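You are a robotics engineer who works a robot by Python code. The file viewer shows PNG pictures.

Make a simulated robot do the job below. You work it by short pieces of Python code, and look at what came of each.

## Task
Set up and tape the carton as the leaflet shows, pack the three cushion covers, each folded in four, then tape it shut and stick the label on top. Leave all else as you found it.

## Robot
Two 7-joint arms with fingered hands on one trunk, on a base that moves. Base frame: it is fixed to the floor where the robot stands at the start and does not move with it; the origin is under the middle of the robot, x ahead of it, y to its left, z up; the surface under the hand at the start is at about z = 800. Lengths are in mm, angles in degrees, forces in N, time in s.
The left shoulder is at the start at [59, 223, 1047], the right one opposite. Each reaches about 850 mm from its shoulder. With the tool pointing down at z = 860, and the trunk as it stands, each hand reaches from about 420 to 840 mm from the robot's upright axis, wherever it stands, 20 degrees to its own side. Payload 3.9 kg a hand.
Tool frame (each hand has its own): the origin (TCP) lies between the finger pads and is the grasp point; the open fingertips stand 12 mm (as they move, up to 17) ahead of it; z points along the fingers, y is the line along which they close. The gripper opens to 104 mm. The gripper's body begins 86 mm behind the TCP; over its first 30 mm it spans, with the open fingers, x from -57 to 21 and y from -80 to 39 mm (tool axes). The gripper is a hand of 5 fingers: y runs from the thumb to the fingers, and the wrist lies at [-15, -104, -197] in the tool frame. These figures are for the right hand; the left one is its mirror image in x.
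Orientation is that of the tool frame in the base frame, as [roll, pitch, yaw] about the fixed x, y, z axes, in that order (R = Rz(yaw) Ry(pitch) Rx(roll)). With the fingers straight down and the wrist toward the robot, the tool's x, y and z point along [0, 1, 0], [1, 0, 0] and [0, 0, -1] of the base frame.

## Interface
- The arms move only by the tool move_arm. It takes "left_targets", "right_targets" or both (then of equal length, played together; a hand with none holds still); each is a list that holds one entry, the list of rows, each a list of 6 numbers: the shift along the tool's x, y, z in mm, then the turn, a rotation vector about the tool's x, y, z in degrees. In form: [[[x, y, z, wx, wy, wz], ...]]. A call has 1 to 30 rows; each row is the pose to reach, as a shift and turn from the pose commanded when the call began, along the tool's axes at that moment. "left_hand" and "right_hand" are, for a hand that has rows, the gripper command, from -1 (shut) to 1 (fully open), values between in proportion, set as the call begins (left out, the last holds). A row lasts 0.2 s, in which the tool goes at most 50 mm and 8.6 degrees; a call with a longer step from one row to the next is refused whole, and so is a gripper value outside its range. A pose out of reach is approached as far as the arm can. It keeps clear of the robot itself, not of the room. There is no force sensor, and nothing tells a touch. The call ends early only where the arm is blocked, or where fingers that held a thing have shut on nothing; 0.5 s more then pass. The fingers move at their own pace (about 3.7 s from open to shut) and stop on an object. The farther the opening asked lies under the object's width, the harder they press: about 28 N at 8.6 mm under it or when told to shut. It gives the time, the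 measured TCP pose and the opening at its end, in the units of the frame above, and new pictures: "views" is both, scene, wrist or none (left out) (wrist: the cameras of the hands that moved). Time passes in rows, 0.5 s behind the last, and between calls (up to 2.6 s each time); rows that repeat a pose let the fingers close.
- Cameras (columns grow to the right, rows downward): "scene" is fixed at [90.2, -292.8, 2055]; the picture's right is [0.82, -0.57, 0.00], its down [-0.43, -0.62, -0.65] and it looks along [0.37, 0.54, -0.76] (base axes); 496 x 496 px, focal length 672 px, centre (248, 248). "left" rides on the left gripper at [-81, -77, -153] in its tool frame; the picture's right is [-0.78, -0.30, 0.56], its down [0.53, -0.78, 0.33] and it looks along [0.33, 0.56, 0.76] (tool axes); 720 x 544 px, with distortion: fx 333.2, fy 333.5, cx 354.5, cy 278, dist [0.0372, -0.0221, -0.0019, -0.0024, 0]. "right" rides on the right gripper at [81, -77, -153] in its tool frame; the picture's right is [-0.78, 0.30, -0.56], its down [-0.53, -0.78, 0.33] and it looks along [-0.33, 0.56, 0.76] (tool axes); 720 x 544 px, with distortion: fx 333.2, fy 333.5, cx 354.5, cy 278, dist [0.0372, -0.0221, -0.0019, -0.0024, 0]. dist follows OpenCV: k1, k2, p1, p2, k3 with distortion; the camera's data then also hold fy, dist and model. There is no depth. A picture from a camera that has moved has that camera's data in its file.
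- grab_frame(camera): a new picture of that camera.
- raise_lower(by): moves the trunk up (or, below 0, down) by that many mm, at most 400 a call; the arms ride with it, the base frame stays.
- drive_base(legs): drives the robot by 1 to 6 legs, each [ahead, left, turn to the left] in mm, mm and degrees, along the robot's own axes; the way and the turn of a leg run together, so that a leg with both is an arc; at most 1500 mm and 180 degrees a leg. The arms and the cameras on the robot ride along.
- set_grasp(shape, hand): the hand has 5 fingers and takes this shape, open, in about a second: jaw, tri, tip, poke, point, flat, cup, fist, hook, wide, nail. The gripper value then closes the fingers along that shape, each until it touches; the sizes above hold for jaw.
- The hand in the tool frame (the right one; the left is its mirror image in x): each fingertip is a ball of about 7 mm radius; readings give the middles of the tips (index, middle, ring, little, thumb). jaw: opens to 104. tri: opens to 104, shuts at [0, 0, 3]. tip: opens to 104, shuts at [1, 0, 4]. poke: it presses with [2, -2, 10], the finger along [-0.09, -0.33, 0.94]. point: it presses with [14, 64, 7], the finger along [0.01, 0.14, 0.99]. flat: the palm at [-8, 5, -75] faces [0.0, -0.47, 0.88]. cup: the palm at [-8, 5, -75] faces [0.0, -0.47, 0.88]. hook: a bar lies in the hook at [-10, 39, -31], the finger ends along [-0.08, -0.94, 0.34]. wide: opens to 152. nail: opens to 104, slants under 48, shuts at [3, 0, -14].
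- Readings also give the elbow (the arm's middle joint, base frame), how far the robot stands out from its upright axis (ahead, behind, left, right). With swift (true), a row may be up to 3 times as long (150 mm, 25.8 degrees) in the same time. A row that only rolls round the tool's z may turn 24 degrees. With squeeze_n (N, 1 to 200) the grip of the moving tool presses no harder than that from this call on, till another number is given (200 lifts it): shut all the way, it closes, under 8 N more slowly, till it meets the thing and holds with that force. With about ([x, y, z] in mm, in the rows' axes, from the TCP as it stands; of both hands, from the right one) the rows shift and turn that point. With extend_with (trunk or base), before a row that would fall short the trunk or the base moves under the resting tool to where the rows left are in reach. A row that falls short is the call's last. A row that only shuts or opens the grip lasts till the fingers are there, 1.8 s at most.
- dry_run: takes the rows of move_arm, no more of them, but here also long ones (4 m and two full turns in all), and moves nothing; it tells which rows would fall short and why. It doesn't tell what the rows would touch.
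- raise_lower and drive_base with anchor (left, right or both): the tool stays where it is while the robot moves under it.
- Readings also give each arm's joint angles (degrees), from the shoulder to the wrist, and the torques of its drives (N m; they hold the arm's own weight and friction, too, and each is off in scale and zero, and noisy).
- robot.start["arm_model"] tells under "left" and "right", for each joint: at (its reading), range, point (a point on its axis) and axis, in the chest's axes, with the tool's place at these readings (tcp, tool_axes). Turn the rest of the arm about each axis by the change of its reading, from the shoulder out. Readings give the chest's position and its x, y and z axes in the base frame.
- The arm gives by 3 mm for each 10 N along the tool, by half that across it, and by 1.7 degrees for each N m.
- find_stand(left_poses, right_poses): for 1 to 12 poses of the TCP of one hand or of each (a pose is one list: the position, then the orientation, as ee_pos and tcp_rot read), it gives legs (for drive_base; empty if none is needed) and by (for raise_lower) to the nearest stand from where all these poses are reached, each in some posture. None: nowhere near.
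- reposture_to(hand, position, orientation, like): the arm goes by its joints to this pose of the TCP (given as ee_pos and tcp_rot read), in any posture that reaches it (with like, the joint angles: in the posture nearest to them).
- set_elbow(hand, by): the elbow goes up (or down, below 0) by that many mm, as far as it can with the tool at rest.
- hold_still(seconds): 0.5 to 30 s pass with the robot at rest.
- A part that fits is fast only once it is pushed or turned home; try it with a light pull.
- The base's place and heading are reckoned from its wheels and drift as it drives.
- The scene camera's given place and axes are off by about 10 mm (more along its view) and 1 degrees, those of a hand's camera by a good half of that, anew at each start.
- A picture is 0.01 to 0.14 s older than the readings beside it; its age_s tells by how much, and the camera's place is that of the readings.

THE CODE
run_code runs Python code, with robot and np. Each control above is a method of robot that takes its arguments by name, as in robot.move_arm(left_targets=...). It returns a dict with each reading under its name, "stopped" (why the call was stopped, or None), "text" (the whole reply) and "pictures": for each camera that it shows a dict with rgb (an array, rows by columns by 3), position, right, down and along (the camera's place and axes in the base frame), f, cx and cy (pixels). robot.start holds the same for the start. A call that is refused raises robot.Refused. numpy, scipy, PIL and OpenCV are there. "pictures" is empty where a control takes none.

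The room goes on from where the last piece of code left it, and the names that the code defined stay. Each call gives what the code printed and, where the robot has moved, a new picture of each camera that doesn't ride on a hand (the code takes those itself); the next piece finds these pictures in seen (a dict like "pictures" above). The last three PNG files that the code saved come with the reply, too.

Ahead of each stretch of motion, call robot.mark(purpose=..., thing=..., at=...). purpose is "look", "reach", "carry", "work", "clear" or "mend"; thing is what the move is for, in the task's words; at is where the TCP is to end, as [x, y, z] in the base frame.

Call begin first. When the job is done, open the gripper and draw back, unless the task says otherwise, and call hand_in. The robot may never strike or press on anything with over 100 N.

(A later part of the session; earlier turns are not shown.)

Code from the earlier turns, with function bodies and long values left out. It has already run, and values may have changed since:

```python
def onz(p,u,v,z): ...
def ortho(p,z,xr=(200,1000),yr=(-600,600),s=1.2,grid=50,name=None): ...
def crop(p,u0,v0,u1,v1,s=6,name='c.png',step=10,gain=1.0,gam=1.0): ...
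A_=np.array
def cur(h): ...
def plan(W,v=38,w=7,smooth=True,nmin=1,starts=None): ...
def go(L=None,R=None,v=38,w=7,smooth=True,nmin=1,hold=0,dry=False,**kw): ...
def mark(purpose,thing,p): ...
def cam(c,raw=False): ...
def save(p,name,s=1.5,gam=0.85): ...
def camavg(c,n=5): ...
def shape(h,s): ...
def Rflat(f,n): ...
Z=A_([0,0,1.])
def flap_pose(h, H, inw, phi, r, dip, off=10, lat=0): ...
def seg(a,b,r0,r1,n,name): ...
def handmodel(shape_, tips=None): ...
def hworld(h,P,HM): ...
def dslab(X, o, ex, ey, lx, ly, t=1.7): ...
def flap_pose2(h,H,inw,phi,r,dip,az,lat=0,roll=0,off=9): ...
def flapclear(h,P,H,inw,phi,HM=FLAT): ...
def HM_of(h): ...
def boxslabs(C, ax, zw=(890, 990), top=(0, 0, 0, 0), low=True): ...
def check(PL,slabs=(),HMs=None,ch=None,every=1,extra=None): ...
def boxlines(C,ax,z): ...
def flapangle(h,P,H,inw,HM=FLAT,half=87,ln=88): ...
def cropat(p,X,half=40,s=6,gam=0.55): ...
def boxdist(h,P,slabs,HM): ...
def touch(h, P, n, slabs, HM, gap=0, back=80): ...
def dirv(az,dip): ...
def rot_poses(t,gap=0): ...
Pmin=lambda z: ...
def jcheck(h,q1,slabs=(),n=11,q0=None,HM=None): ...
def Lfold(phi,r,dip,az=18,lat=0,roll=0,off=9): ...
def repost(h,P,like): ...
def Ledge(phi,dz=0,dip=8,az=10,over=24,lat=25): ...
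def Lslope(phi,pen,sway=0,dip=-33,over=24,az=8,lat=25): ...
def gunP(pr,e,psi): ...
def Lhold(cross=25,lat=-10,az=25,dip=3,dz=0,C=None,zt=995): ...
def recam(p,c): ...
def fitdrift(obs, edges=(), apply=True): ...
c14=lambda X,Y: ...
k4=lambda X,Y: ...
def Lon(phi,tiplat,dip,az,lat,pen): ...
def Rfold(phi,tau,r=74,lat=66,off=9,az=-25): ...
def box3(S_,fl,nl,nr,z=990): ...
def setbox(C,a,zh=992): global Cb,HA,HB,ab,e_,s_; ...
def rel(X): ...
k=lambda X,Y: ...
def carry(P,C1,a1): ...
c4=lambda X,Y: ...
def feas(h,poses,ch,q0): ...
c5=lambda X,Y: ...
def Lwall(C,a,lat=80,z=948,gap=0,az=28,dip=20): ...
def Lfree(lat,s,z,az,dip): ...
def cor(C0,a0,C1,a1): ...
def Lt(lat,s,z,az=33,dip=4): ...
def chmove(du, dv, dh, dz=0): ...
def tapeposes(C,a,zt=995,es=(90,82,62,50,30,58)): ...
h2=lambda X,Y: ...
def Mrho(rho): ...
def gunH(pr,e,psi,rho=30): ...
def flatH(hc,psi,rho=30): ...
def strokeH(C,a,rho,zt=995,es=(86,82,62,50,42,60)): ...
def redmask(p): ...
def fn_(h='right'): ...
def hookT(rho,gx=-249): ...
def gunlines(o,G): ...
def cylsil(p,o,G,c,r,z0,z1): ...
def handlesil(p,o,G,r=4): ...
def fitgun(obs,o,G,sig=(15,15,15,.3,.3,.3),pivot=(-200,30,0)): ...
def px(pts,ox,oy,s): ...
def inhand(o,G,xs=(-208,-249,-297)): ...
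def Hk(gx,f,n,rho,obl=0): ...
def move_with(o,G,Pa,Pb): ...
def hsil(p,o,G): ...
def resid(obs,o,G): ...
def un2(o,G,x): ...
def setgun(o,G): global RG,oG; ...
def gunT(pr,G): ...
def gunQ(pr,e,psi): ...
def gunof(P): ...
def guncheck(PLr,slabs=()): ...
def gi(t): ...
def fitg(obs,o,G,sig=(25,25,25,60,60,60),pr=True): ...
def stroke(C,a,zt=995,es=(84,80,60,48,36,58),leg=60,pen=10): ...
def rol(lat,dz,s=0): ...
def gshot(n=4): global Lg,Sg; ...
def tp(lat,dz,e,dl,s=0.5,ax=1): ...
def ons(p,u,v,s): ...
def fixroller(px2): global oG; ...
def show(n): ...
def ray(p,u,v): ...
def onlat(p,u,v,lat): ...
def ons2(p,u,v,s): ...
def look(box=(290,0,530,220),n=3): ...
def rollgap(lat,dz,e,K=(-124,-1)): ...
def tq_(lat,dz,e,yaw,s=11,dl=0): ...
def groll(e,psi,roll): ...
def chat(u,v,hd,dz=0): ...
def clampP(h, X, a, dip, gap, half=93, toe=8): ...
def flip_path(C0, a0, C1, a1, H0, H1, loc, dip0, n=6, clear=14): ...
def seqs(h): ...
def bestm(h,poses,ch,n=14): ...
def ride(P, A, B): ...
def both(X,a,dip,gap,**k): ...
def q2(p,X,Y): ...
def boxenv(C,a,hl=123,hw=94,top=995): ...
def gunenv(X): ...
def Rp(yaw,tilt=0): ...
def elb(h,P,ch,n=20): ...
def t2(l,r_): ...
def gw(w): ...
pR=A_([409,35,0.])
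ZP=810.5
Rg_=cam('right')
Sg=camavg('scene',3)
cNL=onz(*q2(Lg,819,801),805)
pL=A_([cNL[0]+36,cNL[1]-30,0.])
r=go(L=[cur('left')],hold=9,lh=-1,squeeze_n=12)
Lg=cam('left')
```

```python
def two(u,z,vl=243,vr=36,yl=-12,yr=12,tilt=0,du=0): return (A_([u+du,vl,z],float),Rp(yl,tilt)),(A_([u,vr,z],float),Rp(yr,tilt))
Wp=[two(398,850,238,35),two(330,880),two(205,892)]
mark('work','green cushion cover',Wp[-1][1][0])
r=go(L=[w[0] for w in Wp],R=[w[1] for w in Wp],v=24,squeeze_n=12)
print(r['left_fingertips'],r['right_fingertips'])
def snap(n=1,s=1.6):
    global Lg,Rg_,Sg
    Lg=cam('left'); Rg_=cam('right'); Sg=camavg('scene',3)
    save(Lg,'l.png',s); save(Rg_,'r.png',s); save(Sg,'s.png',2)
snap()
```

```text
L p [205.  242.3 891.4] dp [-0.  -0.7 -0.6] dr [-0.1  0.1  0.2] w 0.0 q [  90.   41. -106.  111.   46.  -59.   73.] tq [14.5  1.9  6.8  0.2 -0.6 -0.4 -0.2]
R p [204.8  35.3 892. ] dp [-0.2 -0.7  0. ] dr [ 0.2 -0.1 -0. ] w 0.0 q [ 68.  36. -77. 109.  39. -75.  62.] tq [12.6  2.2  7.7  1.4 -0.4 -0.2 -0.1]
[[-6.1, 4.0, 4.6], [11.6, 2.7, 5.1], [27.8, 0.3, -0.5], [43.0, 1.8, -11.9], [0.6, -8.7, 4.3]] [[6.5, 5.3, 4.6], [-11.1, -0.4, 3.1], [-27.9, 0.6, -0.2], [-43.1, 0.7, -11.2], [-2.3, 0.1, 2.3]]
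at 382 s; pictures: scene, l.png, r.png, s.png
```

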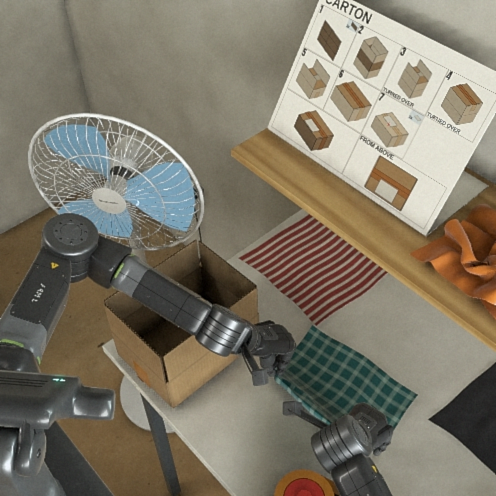

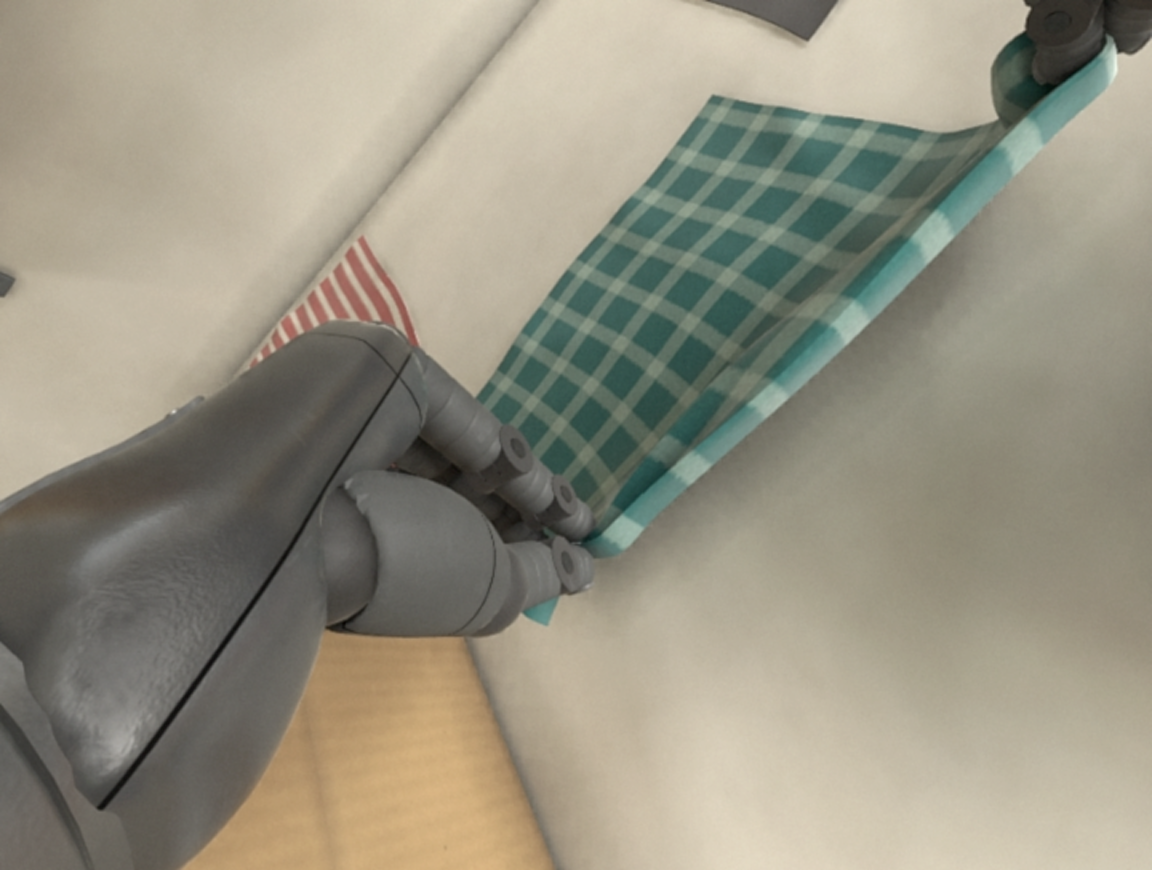

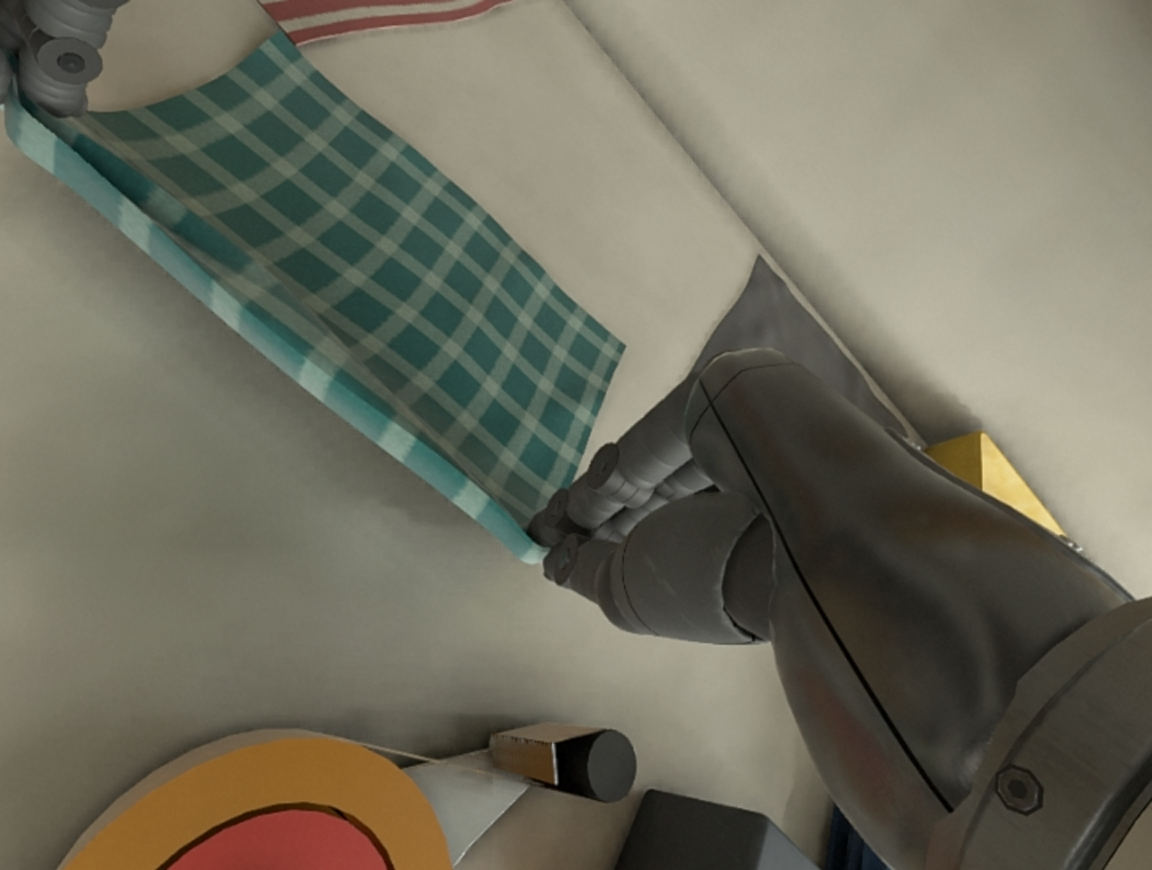

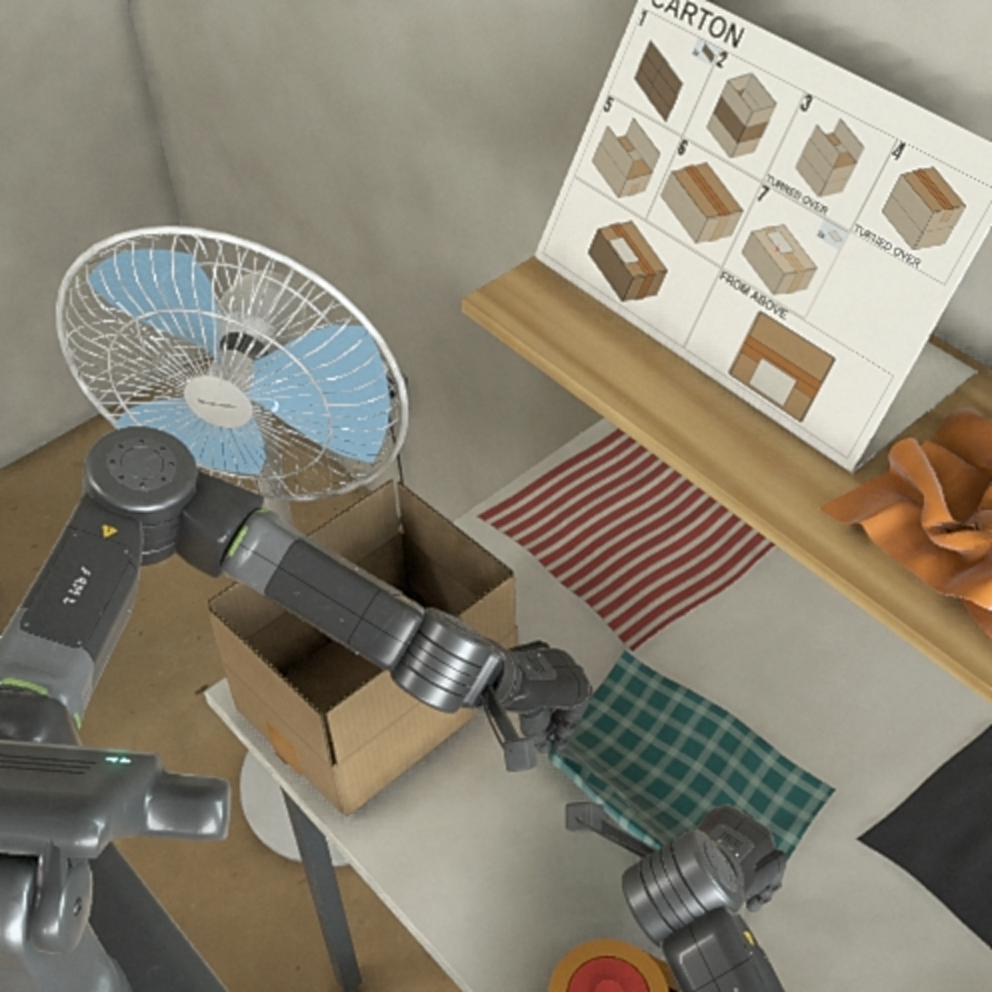

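```python
def qs(p,X,Y,s=1.6): return (p,(X+.5)/s-.5,(Y+.5)/s-.5)
print('FL',onz(*qs(Rg_,280,33),804).round(),onz(*q2(Sg,624,650),804).round(),'FR',onz(*qs(Rg_,626,346),804).round(),onz(*qs(Lg,712,95),804).round(),onz(*q2(Sg,835,790),804).round())
print('left side',[onz(*qs(Rg_,*p),z).round() for p,z in [((230,70),804),((180,96),808)]], 'right side',[onz(*qs(Lg,*p),z).round() for p,z in [((830,112),804),((900,126),808)]])
ortho(Sg,804,(130,560),(-60,360),2.4,50,'o.png')
crop(Rg_,0,0,300,300,3.6,'r.png',20,gam=0.75)
```

```text
FL [382. 310. 804.] [378. 309. 804.] FR [415.  41. 804.] [414.  40. 804.] [413.  40. 804.]
left side [array([335., 297., 804.]), array([297., 288., 808.])] right side [array([334.,  25., 804.]), array([293.,  22., 808.])]
at 382 s; pictures: o.png, r.png
```

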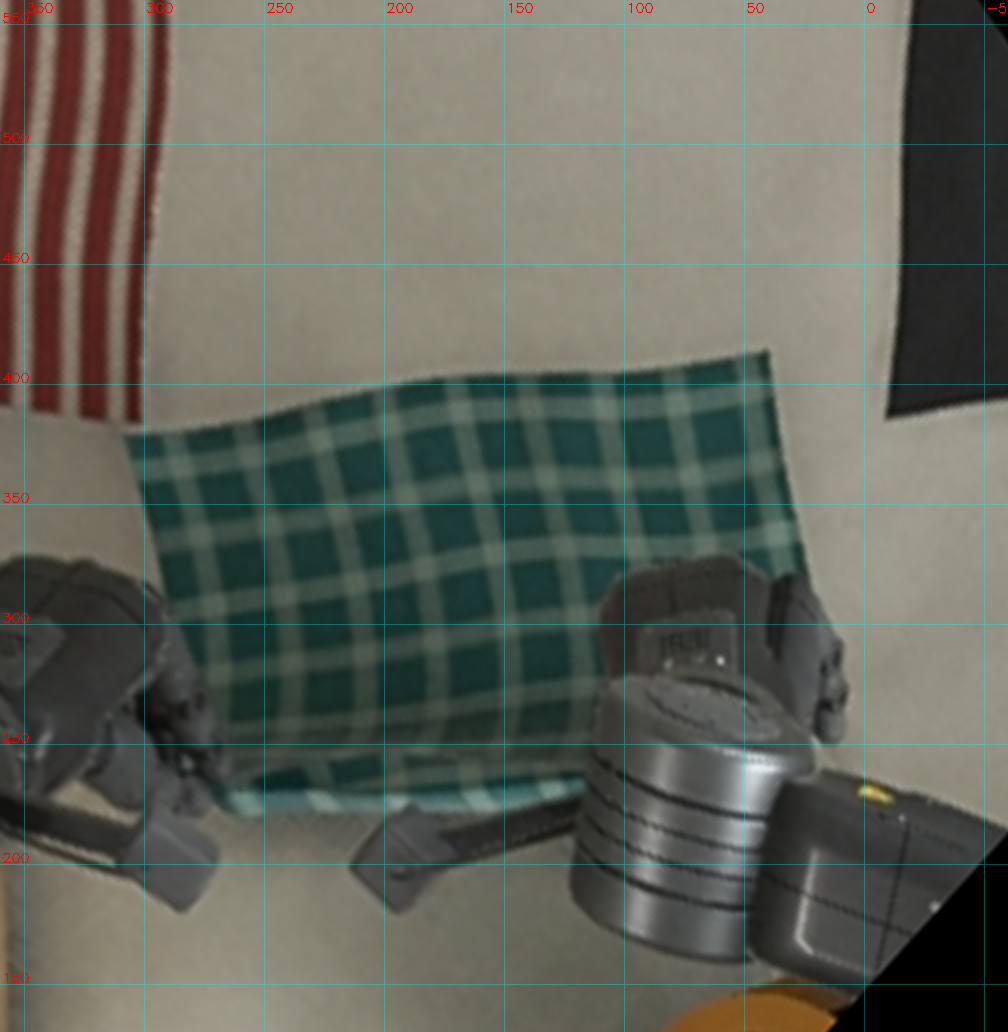

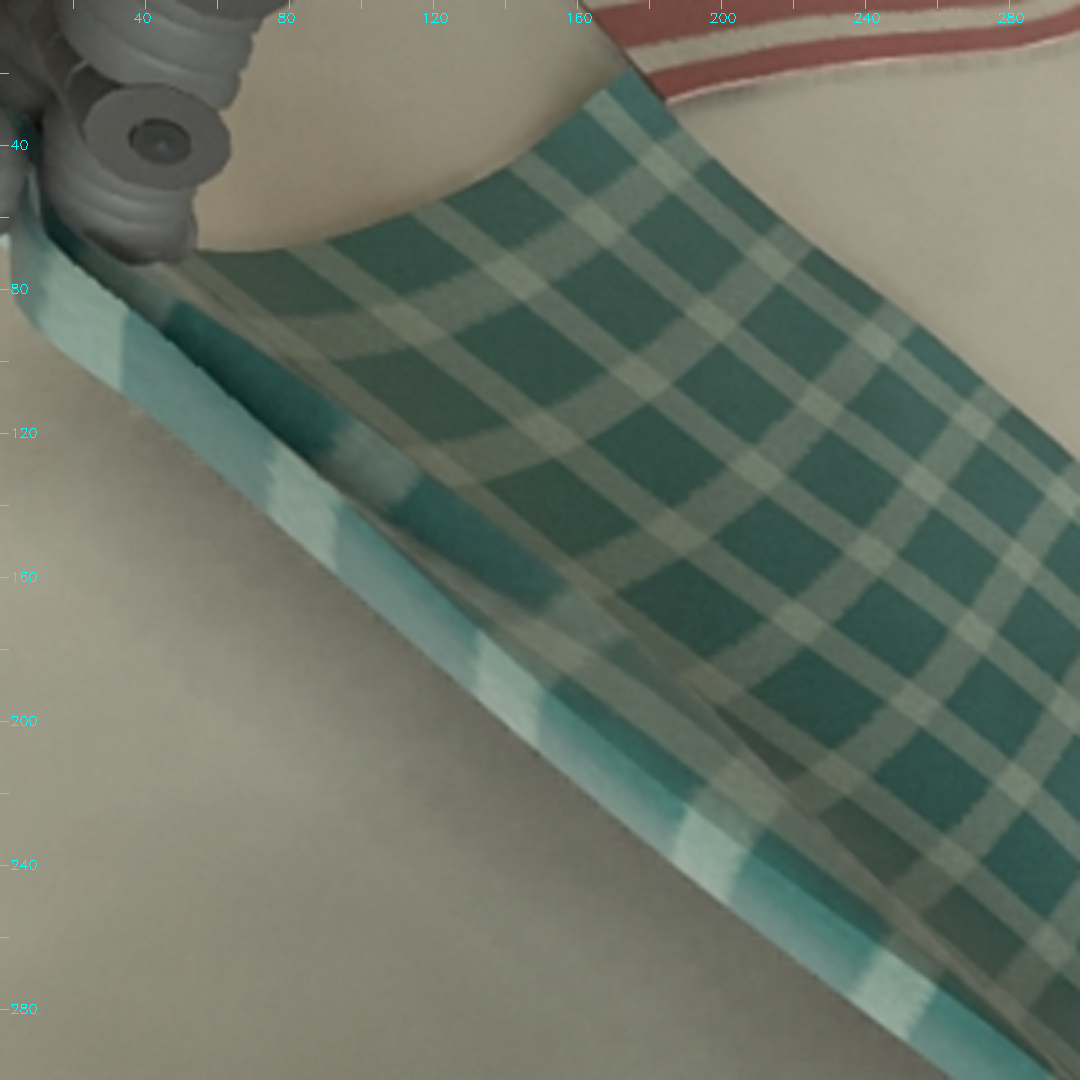

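```python
WL=[(A_([212,245,868.]),Rp(-8,-6)),(A_([262,255,866.]),Rp(-4,-14)),(A_([305,264,848.]),Rp(0,-20)),(A_([324,267,830.]),Rp(0,-20))]
WR=[(A_([215,33,882.]),Rp(14,-6)),(A_([278,39,884.]),Rp(18,-14)),(A_([340,51,858.]),Rp(20,-20)),(A_([366,56,830.]),Rp(20,-20))]
PL=plan({'left':WL,'right':WR},v=18,w=4); check(PL); go(L=WL,R=WR,dry=True)
mark('work','green cushion cover',WR[-1][0])
r=go(L=WL,R=WR,v=18,w=4)
snap()
```

```text
left n 13 ikerr 0 marg 35 q [ 81.  19. -95.  53.  76. -63.  38.] {'table': (16, 'fing', 12), 'shelf': (69, 'wrist', 12), 'carton': (39, 'fore', 12)}
right n 13 ikerr 9 marg 0 q [ 79. -11. -76.   2.  75. -61.  -7.] {'table': (16, 'fing', 12), 'shelf': (30, 'wrist', 11), 'disp': (76, 'fing', 1), 'gun': (46, 'fing', 1)}
hands 18 12
7 rows: right hand would fall short: row 7 (row 7: the arm is stretched; short by 9.0 mm and 0.0 degrees; the last pose is in reach with the trunk moved by -150.0 mm; with extend_with the robot looks for a place from which the rows are in reach)
left fingertips at the last pose, as now bent (base frame): [[619.0, 304.0, 824.0], [615.0, 323.0, 824.0], [612.0, 339.0, 830.0], [616.0, 354.0, 841.0], [606.0, 310.0, 829.0]]
right fingertips at the last pose, as now bent (base frame): [[686.0, 115.0, 824.0], [690.0, 97.0, 828.0], [699.0, 82.0, 830.0], [711.0, 72.0, 841.0], [687.0, 105.0, 829.0]]
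right hand would fall short: row 13 (row 13: the arm is stretched; short by 9.0 mm and 0.0 degrees; the last pose is in reach with the trunk moved by -150.0 mm; with extend_with the robot looks for a place from which the rows are in reach)
left fingertips at the last pose, as now bent (base frame): [[619.0, 304.0, 824.0], [615.0, 323.0, 824.0], [612.0, 339.0, 830.0], [616.0, 354.0, 841.0], [606.0, 310.0, 829.0]]
right fingertips at the last pose, as now bent (base frame): [[686.0, 115.0, 824.0], [690.0, 97.0, 828.0], [699.0, 82.0, 830.0], [711.0, 72.0, 841.0], [687.0, 105.0, 829.0]]
Traceback (most recent call last):
  File "code256", line 6, in <module>
    r=go(L=WL,R=WR,v=18,w=4)
  File "code10", line 76, in go
    return play(PL,**kw)
  File "code10", line 58, in play
    if 'would fall short' in dr['text'] and any('would fall short' in k_ for k_ in dr): print(dr['text']); raise RuntimeError('dry run')
                                                                                                           ^^^^^^^^^^^^^^^^^^^^^^^^^^^^^
RuntimeError: dry run
at 382 s; pictures: scene
```

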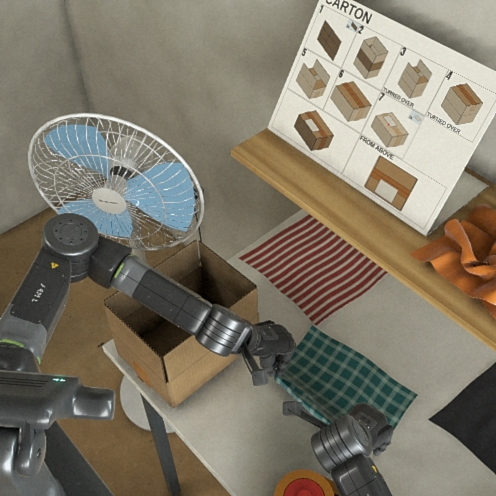

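```python
WL=[(A_([212,245,868.]),Rp(-10,-5)),(A_([262,255,866.]),Rp(-8,-10)),(A_([305,264,848.]),Rp(-6,-14)),(A_([324,267,830.]),Rp(-6,-14))]
WR=[(A_([215,33,882.]),Rp(14,-4)),(A_([278,39,884.]),Rp(18,-8)),(A_([340,51,858.]),Rp(20,-10)),(A_([366,56,830.]),Rp(20,-10))]
PL=plan({'left':WL,'right':WR},v=18,w=4); check(PL)
mark('work','green cushion cover',WR[-1][0])
r=go(L=WL,R=WR,v=18,w=4)
snap()
```

```text
left n 13 ikerr 0 marg 35 q [ 80.  24. -96.  62.  71. -57.  39.] {'table': (16, 'fing', 12), 'shelf': (90, 'wrist', 12), 'carton': (31, 'fore', 12)}
right n 13 ikerr 0 marg 30 q [ 73.   7. -76.  41.  63. -57.  15.] {'table': (17, 'fing', 12), 'shelf': (63, 'wrist', 11), 'disp': (76, 'fing', 1), 'gun': (47, 'fing', 1)}
hands 31 12
L p [323.9 264.4 830.6] dp [-0.1 -2.6  0.6] dr [-0.2  0.2 -0.1] w 0.0 q [  84.   23. -102.   62.   75.  -54.   41.] tq [17.5  3.1  4.3 -2.  -1.  -0.6 -0.4]
R p [364.7  58.2 830.6] dp [-1.3  2.2  0.6] dr [ 0.1  0.  -0. ] w 0.0 q [ 72.   8. -74.  43.  61. -58.  16.] tq [17.1  3.   4.5  0.4 -0.8  0.4 -0.2]
at 385 s; pictures: scene, l.png, r.png, s.png
```

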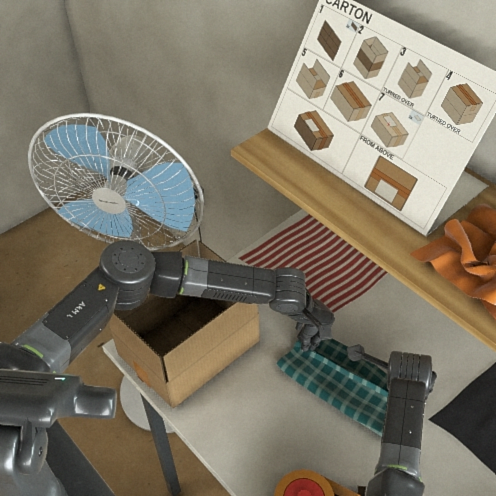

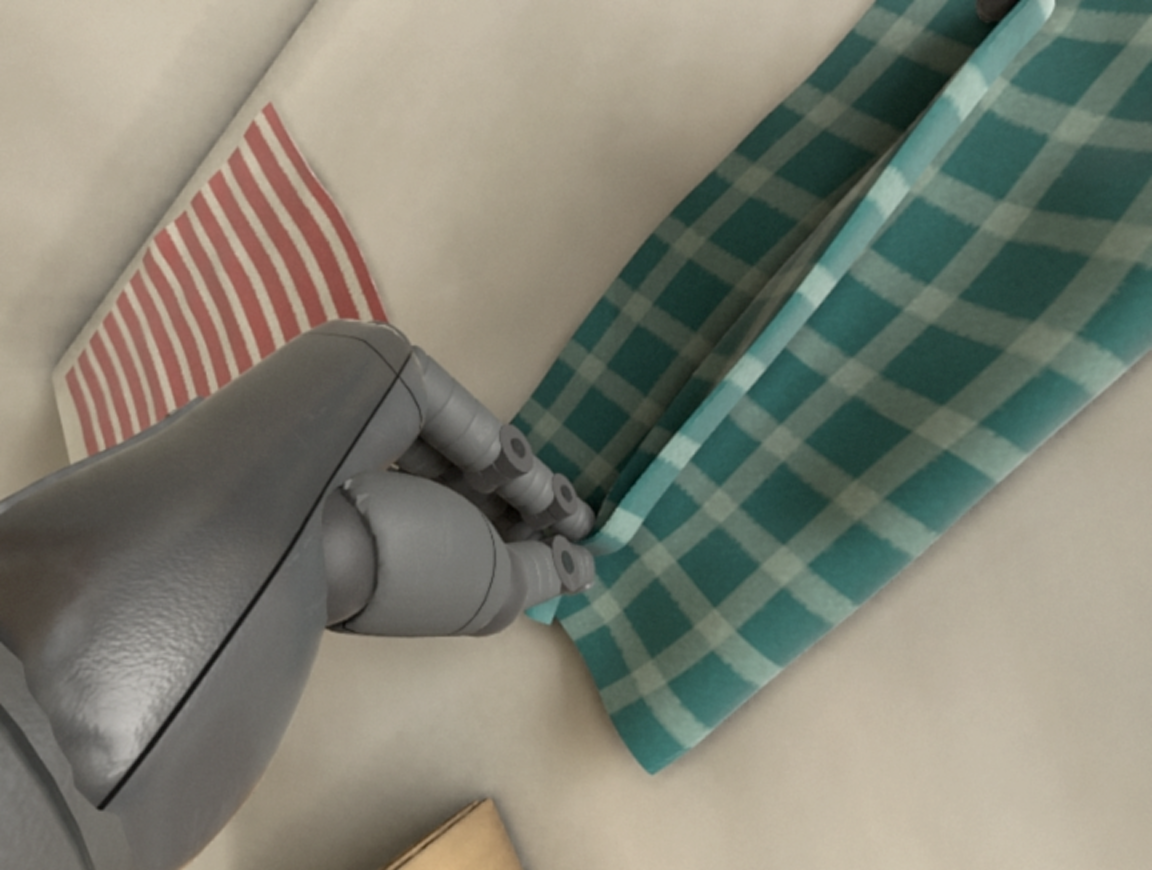

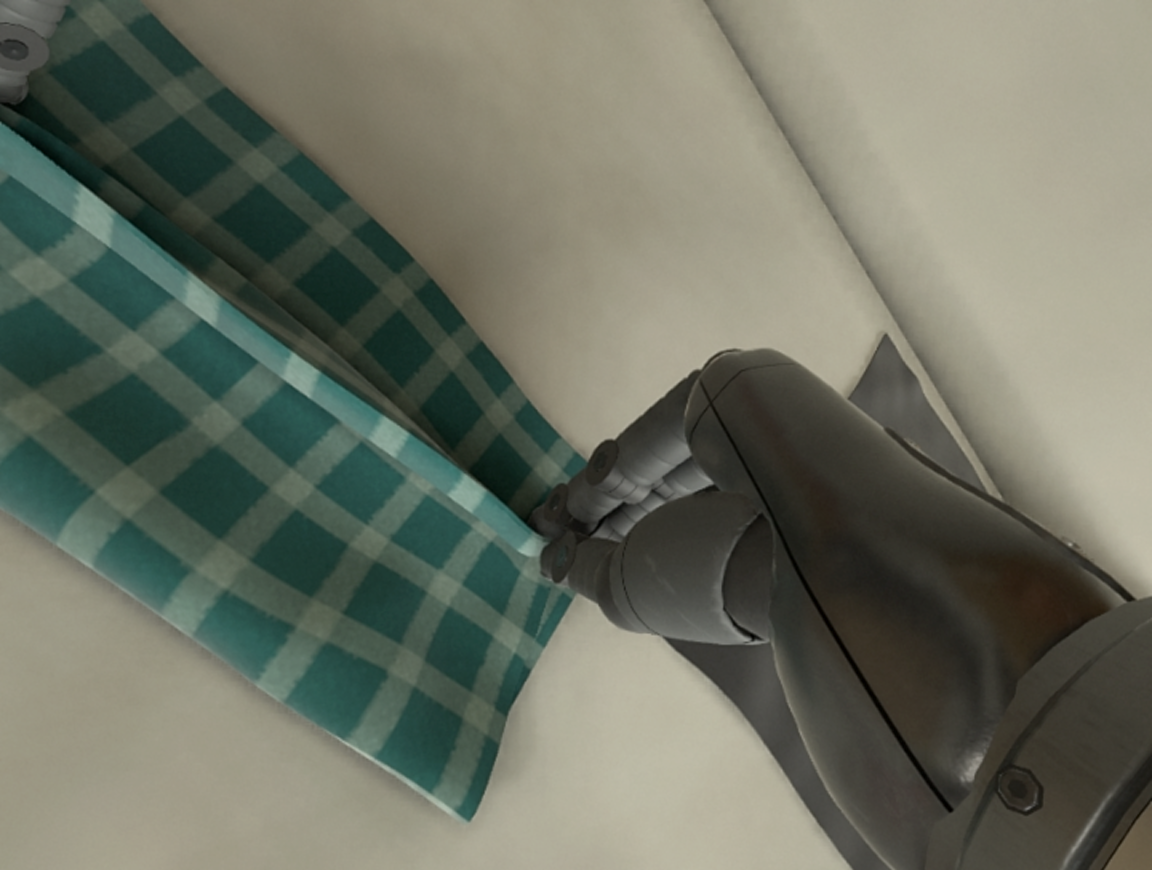

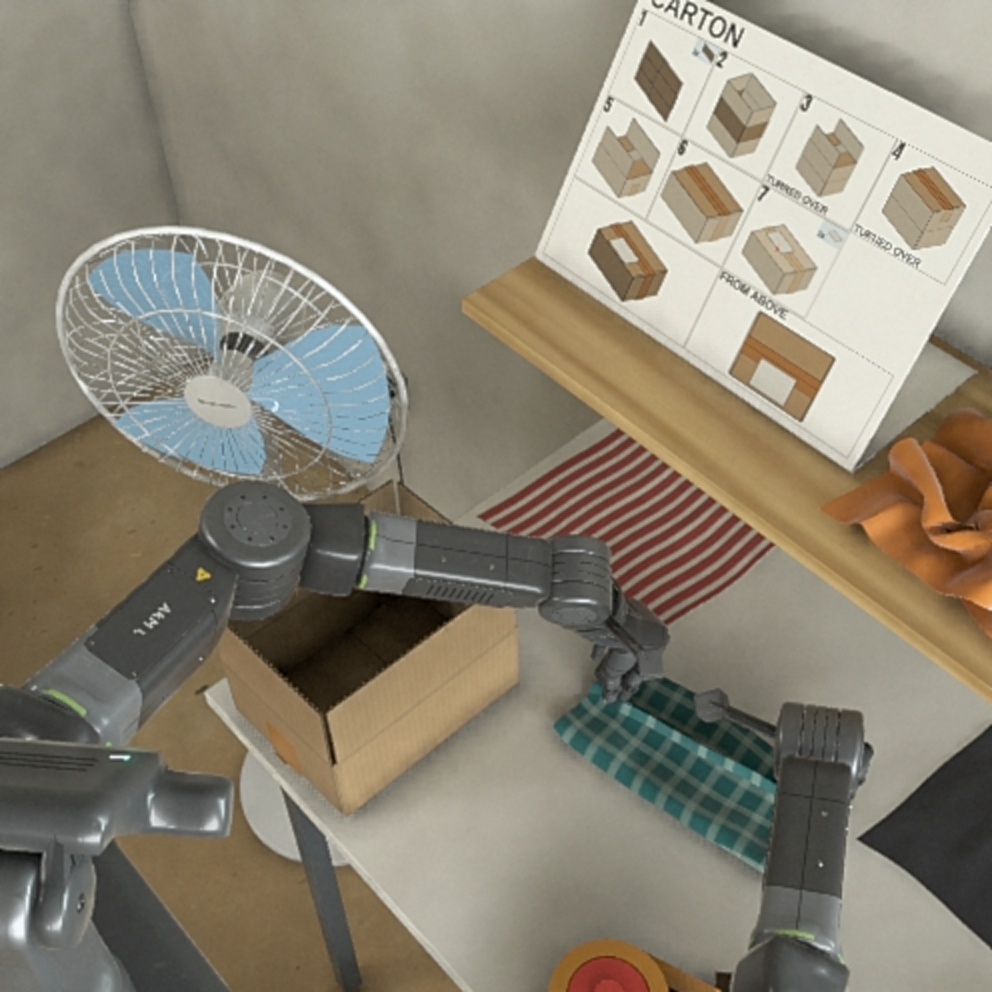

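```python
print('fold L',onz(*qs(Lg,650,772),810).round(),'fold R',onz(*qs(Rg_,470,820),810).round())
L0_=(A_([326,264,831.]),Rp(-6,-12)); R0_=(A_([366,59,831.]),Rp(20,-8))
mark('clear','green cushion cover',[405,66,870])
r=go(L=[L0_],R=[R0_],hold=4,lh=gw(44),rh=gw(44))
Lg=cam('left'); save(Lg,'l0.png',1.3)
WL=[(A_([352,269,833.]),Rp(-6,-6)),(A_([378,272,845.]),Rp(-8,0)),(A_([360,268,890.]),Rp(-10,0))]
WR=[(A_([390,64,833.]),Rp(20,-3)),(A_([408,66,845.]),Rp(18,0)),(A_([385,50,890.]),Rp(16,0))]
r=go(L=WL,R=WR,v=14,w=4)
Lg=cam('left'); Rg_=cam('right'); save(Lg,'l.png',1.6); save(Rg_,'r.png',1.6)
```

```text
fold L [248. 287. 810.] fold R [291.  14. 810.]
L p [325.9 263.7 830.8] dp [-0.1 -0.3 -0.2] dr [ 0.1  0.1 -0. ] w 44.9 q [  84.   24. -103.   64.   73.  -53.   43.] tq [18.6 -0.2  6.2 -0.3 -0.3  0.4 -0.1]
R p [366.2  58.6 831.6] dp [ 0.2 -0.4  0.6] dr [-0.3  0.1 -0. ] w 43.7 q [ 72.   9. -74.  46.  59. -57.  17.] tq [17.  -0.1  5.2  2.4 -0.   0.9 -0.1]
L p [360.5 268.4 890.3] dp [0.5 0.4 0.3] dr [-0.2 -0.1 -0. ] w 45.0 q [  89.   28. -102.   71.   66.  -46.   46.] tq [18.4 -0.5  7.  -0.6 -0.3  0.4 -0.1]
R p [385.4  49.2 890.4] dp [ 0.4 -0.8  0.4] dr [-0.2 -0.2 -0.1] w 43.7 q [ 75.  16. -75.  57.  54. -56.  29.] tq [16.6 -0.6  6.4  1.9 -0.   0.8 -0.1]
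at 388 s; pictures: scene, l0.png, l.png, r.png
```

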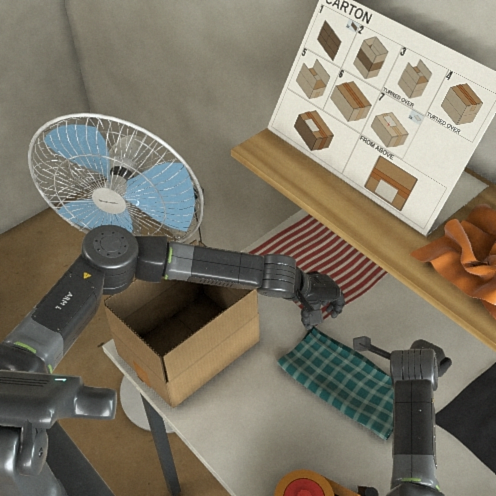

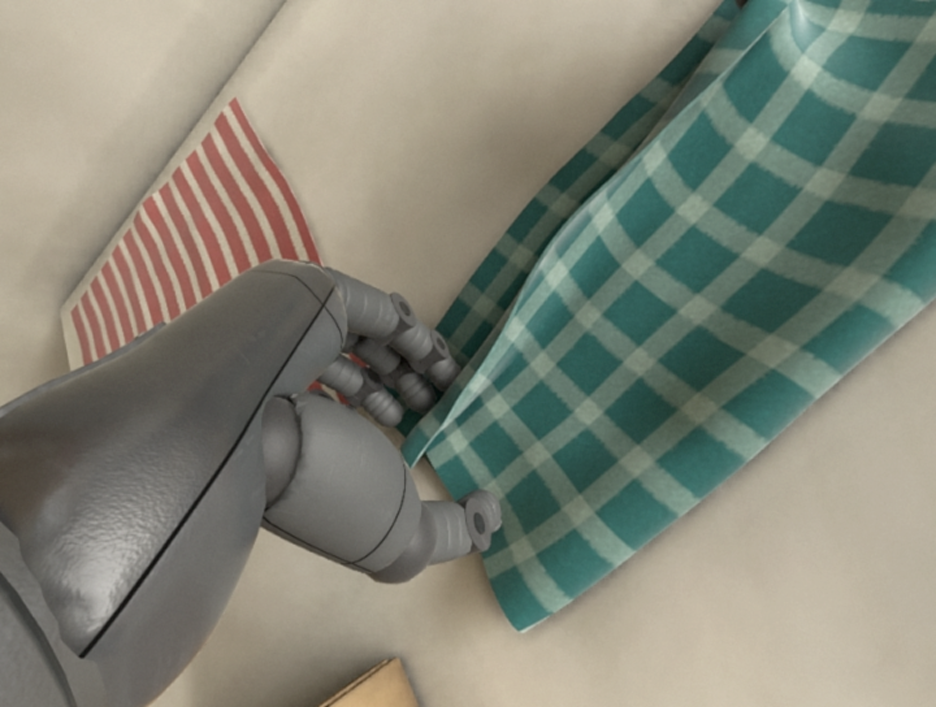

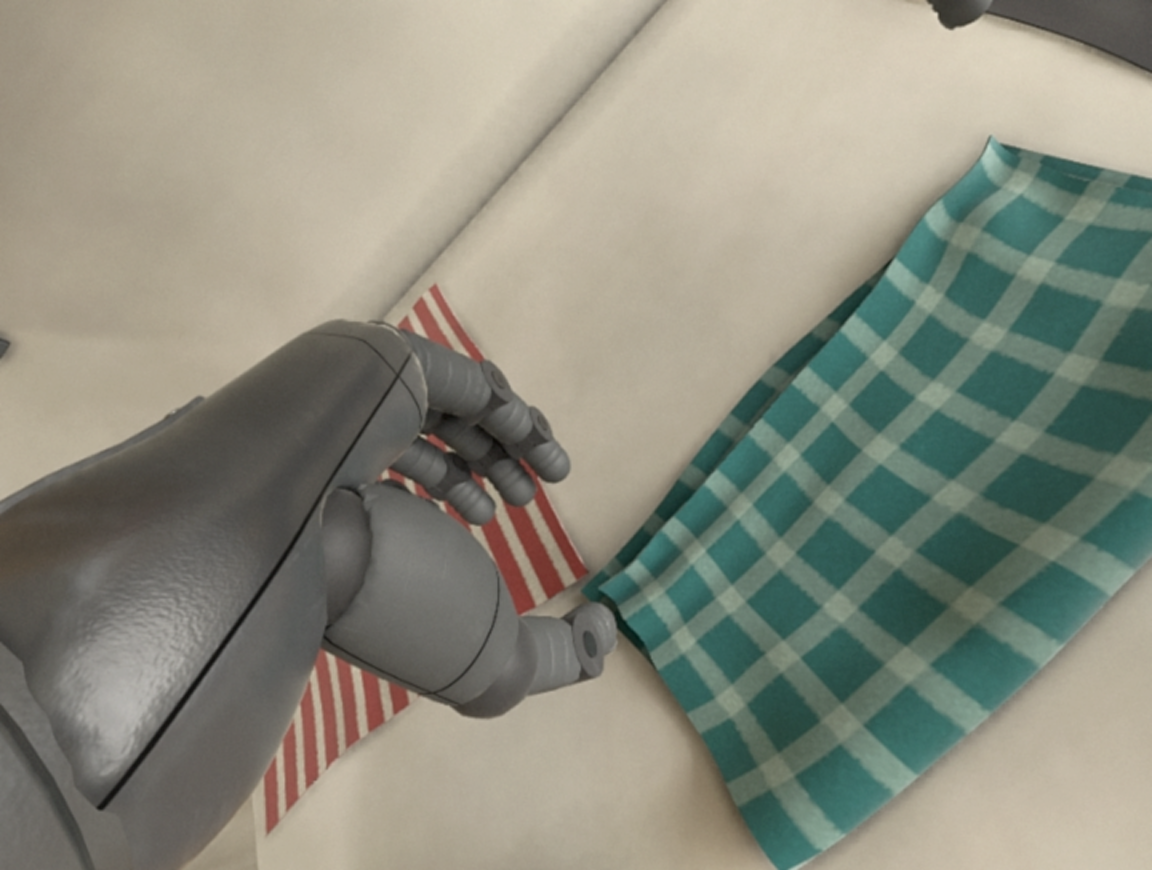

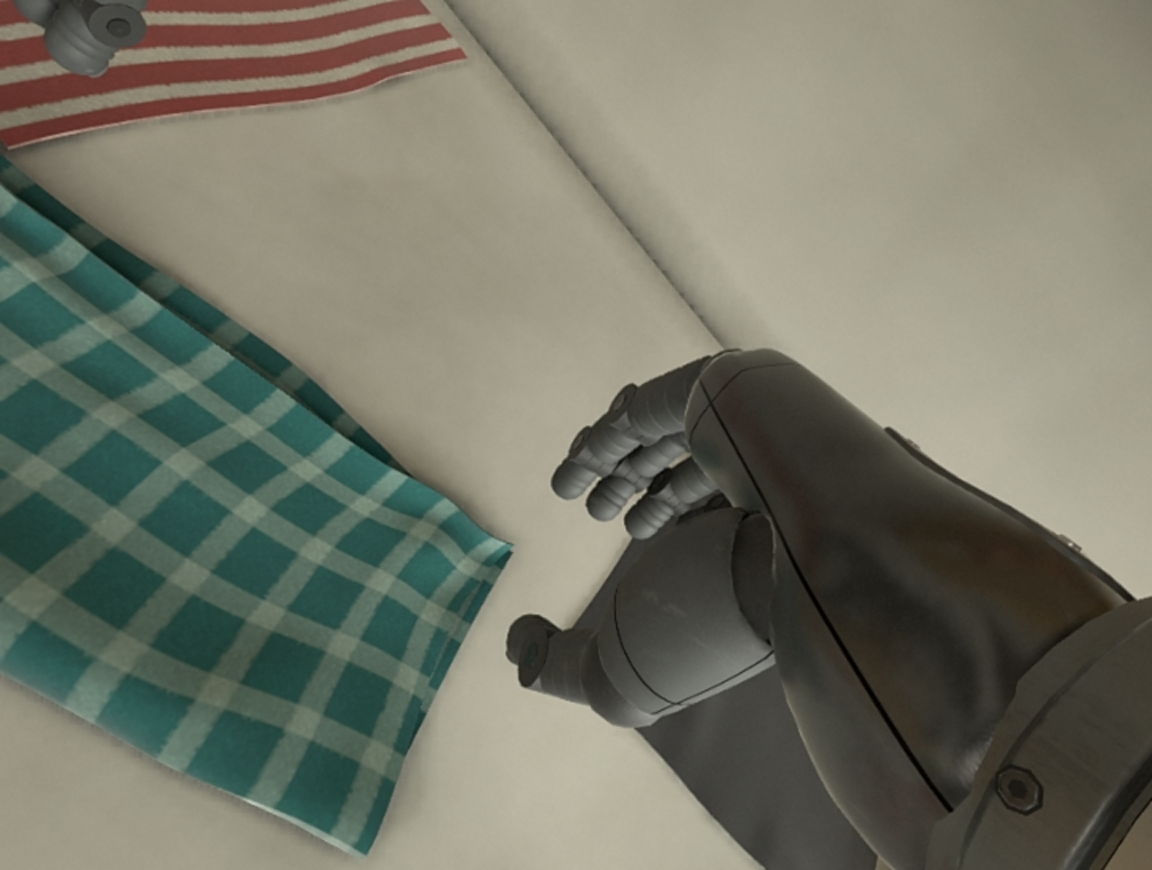

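```python
Sg=camavg('scene',3); ortho(Sg,808,(180,480),(-40,360),2.4,50,'o.png')
cM=A_([333,163,0.]); yM=-81
WL=[(A_([345,215,890.]),Rp(-45)),(cM+Z*842,Rp(yM))]
WR=[(A_([350,0,915.]),Rp(16)),(A_([300,-45,925.]),Rp(16))]
PL=plan({'left':WL+[(cM+Z*811,Rp(yM))],'right':WR+[WR[-1]]},v=30,w=8); check(PL); go(L=WL+[(cM+Z*811,Rp(yM))],R=WR+[WR[-1]],dry=True)
```

```text
left n 12 ikerr 0 marg 16 q [ 74.   1. -76.  18. 109. -64. -78.] {'table': (0, 'fing', 11), 'shelf': (39, 'wrist', 8), 'carton': (20, 'fore', 11)}
right n 12 ikerr 0 marg 39 q [ 73.  40. -73.  90.  55. -64.  36.] {'table': (81, 'fing', 0), 'shelf': (62, 'wrist', 0), 'disp': (74, 'thumb', 10), 'gun': (100, 'thumb', 10)}
hands 59 0
13 rows: every row is in reach
left fingertips at the last pose, as now bent (base frame): [[641.0, 179.0, 807.0], [658.0, 184.0, 807.0], [674.0, 189.0, 811.0], [689.0, 192.0, 823.0], [630.0, 238.0, 808.0]]
right fingertips at the last pose, as now bent (base frame): [[659.0, 15.0, 921.0], [665.0, 0.0, 921.0], [672.0, -16.0, 925.0], [680.0, -28.0, 937.0], [607.0, -14.0, 922.0]]
at 388 s; pictures: scene, o.png
```

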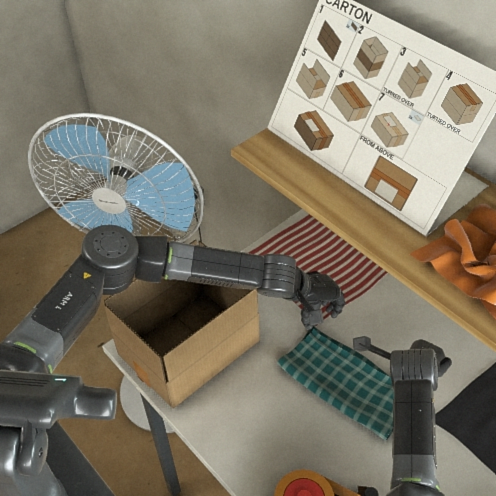

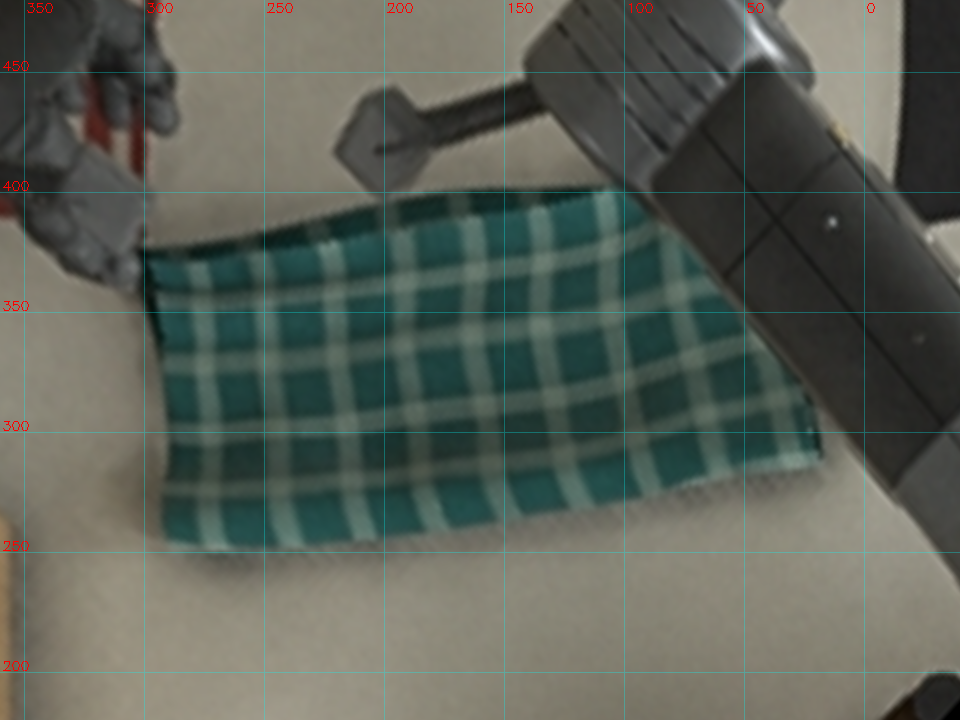

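```python
cM=A_([330,162,0.]); yM=-82
WL=[(A_([343,215,888.]),Rp(-45)),(cM+Z*846,Rp(yM))]
mark('reach','green cushion cover',cM+Z*811)
r=go(L=WL,R=WR,v=30,w=8,lh=gw(66))
r=go(L=[(cM+Z*810.5,Rp(yM))],v=10)
print(r['left_fingertips'])
mark('work','green cushion cover',cM+Z*811)
r=go(L=[cur('left')],hold=11,lh=-1,squeeze_n=14)
print(r['left_fingertips'])
snap()
```

```text
L p [330.5 162.2 846.7] dp [0.5 0.2 0.7] dr [0.  0.  0.1] w 64.1 q [ 76.   7. -80.  30. 110. -64. -70.] tq [19.  -0.6  4.2  1.6  0.6  0.3 -0. ]
R p [300.6 -46.7 925.4] dp [ 0.6 -1.7  0.4] dr [-0.  0. -0.] w 43.7 q [ 73.  40. -74.  90.  55. -63.  36.] tq [13.8  1.3  8.6  1.4 -0.2  1.  -0. ]
L p [331.  160.9 813. ] dp [ 1.  -1.1  2.5] dr [-0.4 -0.1  0.1] w 64.0 q [ 74.   1. -78.  18. 111. -64. -79.] tq [16.1 -0.5  1.8  1.4  0.1  0.2 -0. ]
[[-6.2, 40.4, 3.7], [10.9, 39.9, 3.8], [28.2, 40.6, 0.5], [41.7, 41.4, -11.2], [0.0, -40.8, 2.8]]
L p [331.1 160.8 813.9] dp [ 1.1 -1.2  3.4] dr [-0.1 -0.   0.1] w 0.0 q [ 74.   1. -78.  17. 111. -65. -79.] tq [15.4 -0.5  1.8  1.2  0.1  0.  -0.1]
[[-6.7, 0.6, 3.6], [11.6, 2.7, 4.0], [27.9, 0.2, 1.1], [42.0, 29.6, -11.4], [0.8, -14.3, 3.4]]
at 399 s; pictures: scene, l.png, r.png, s.png
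```

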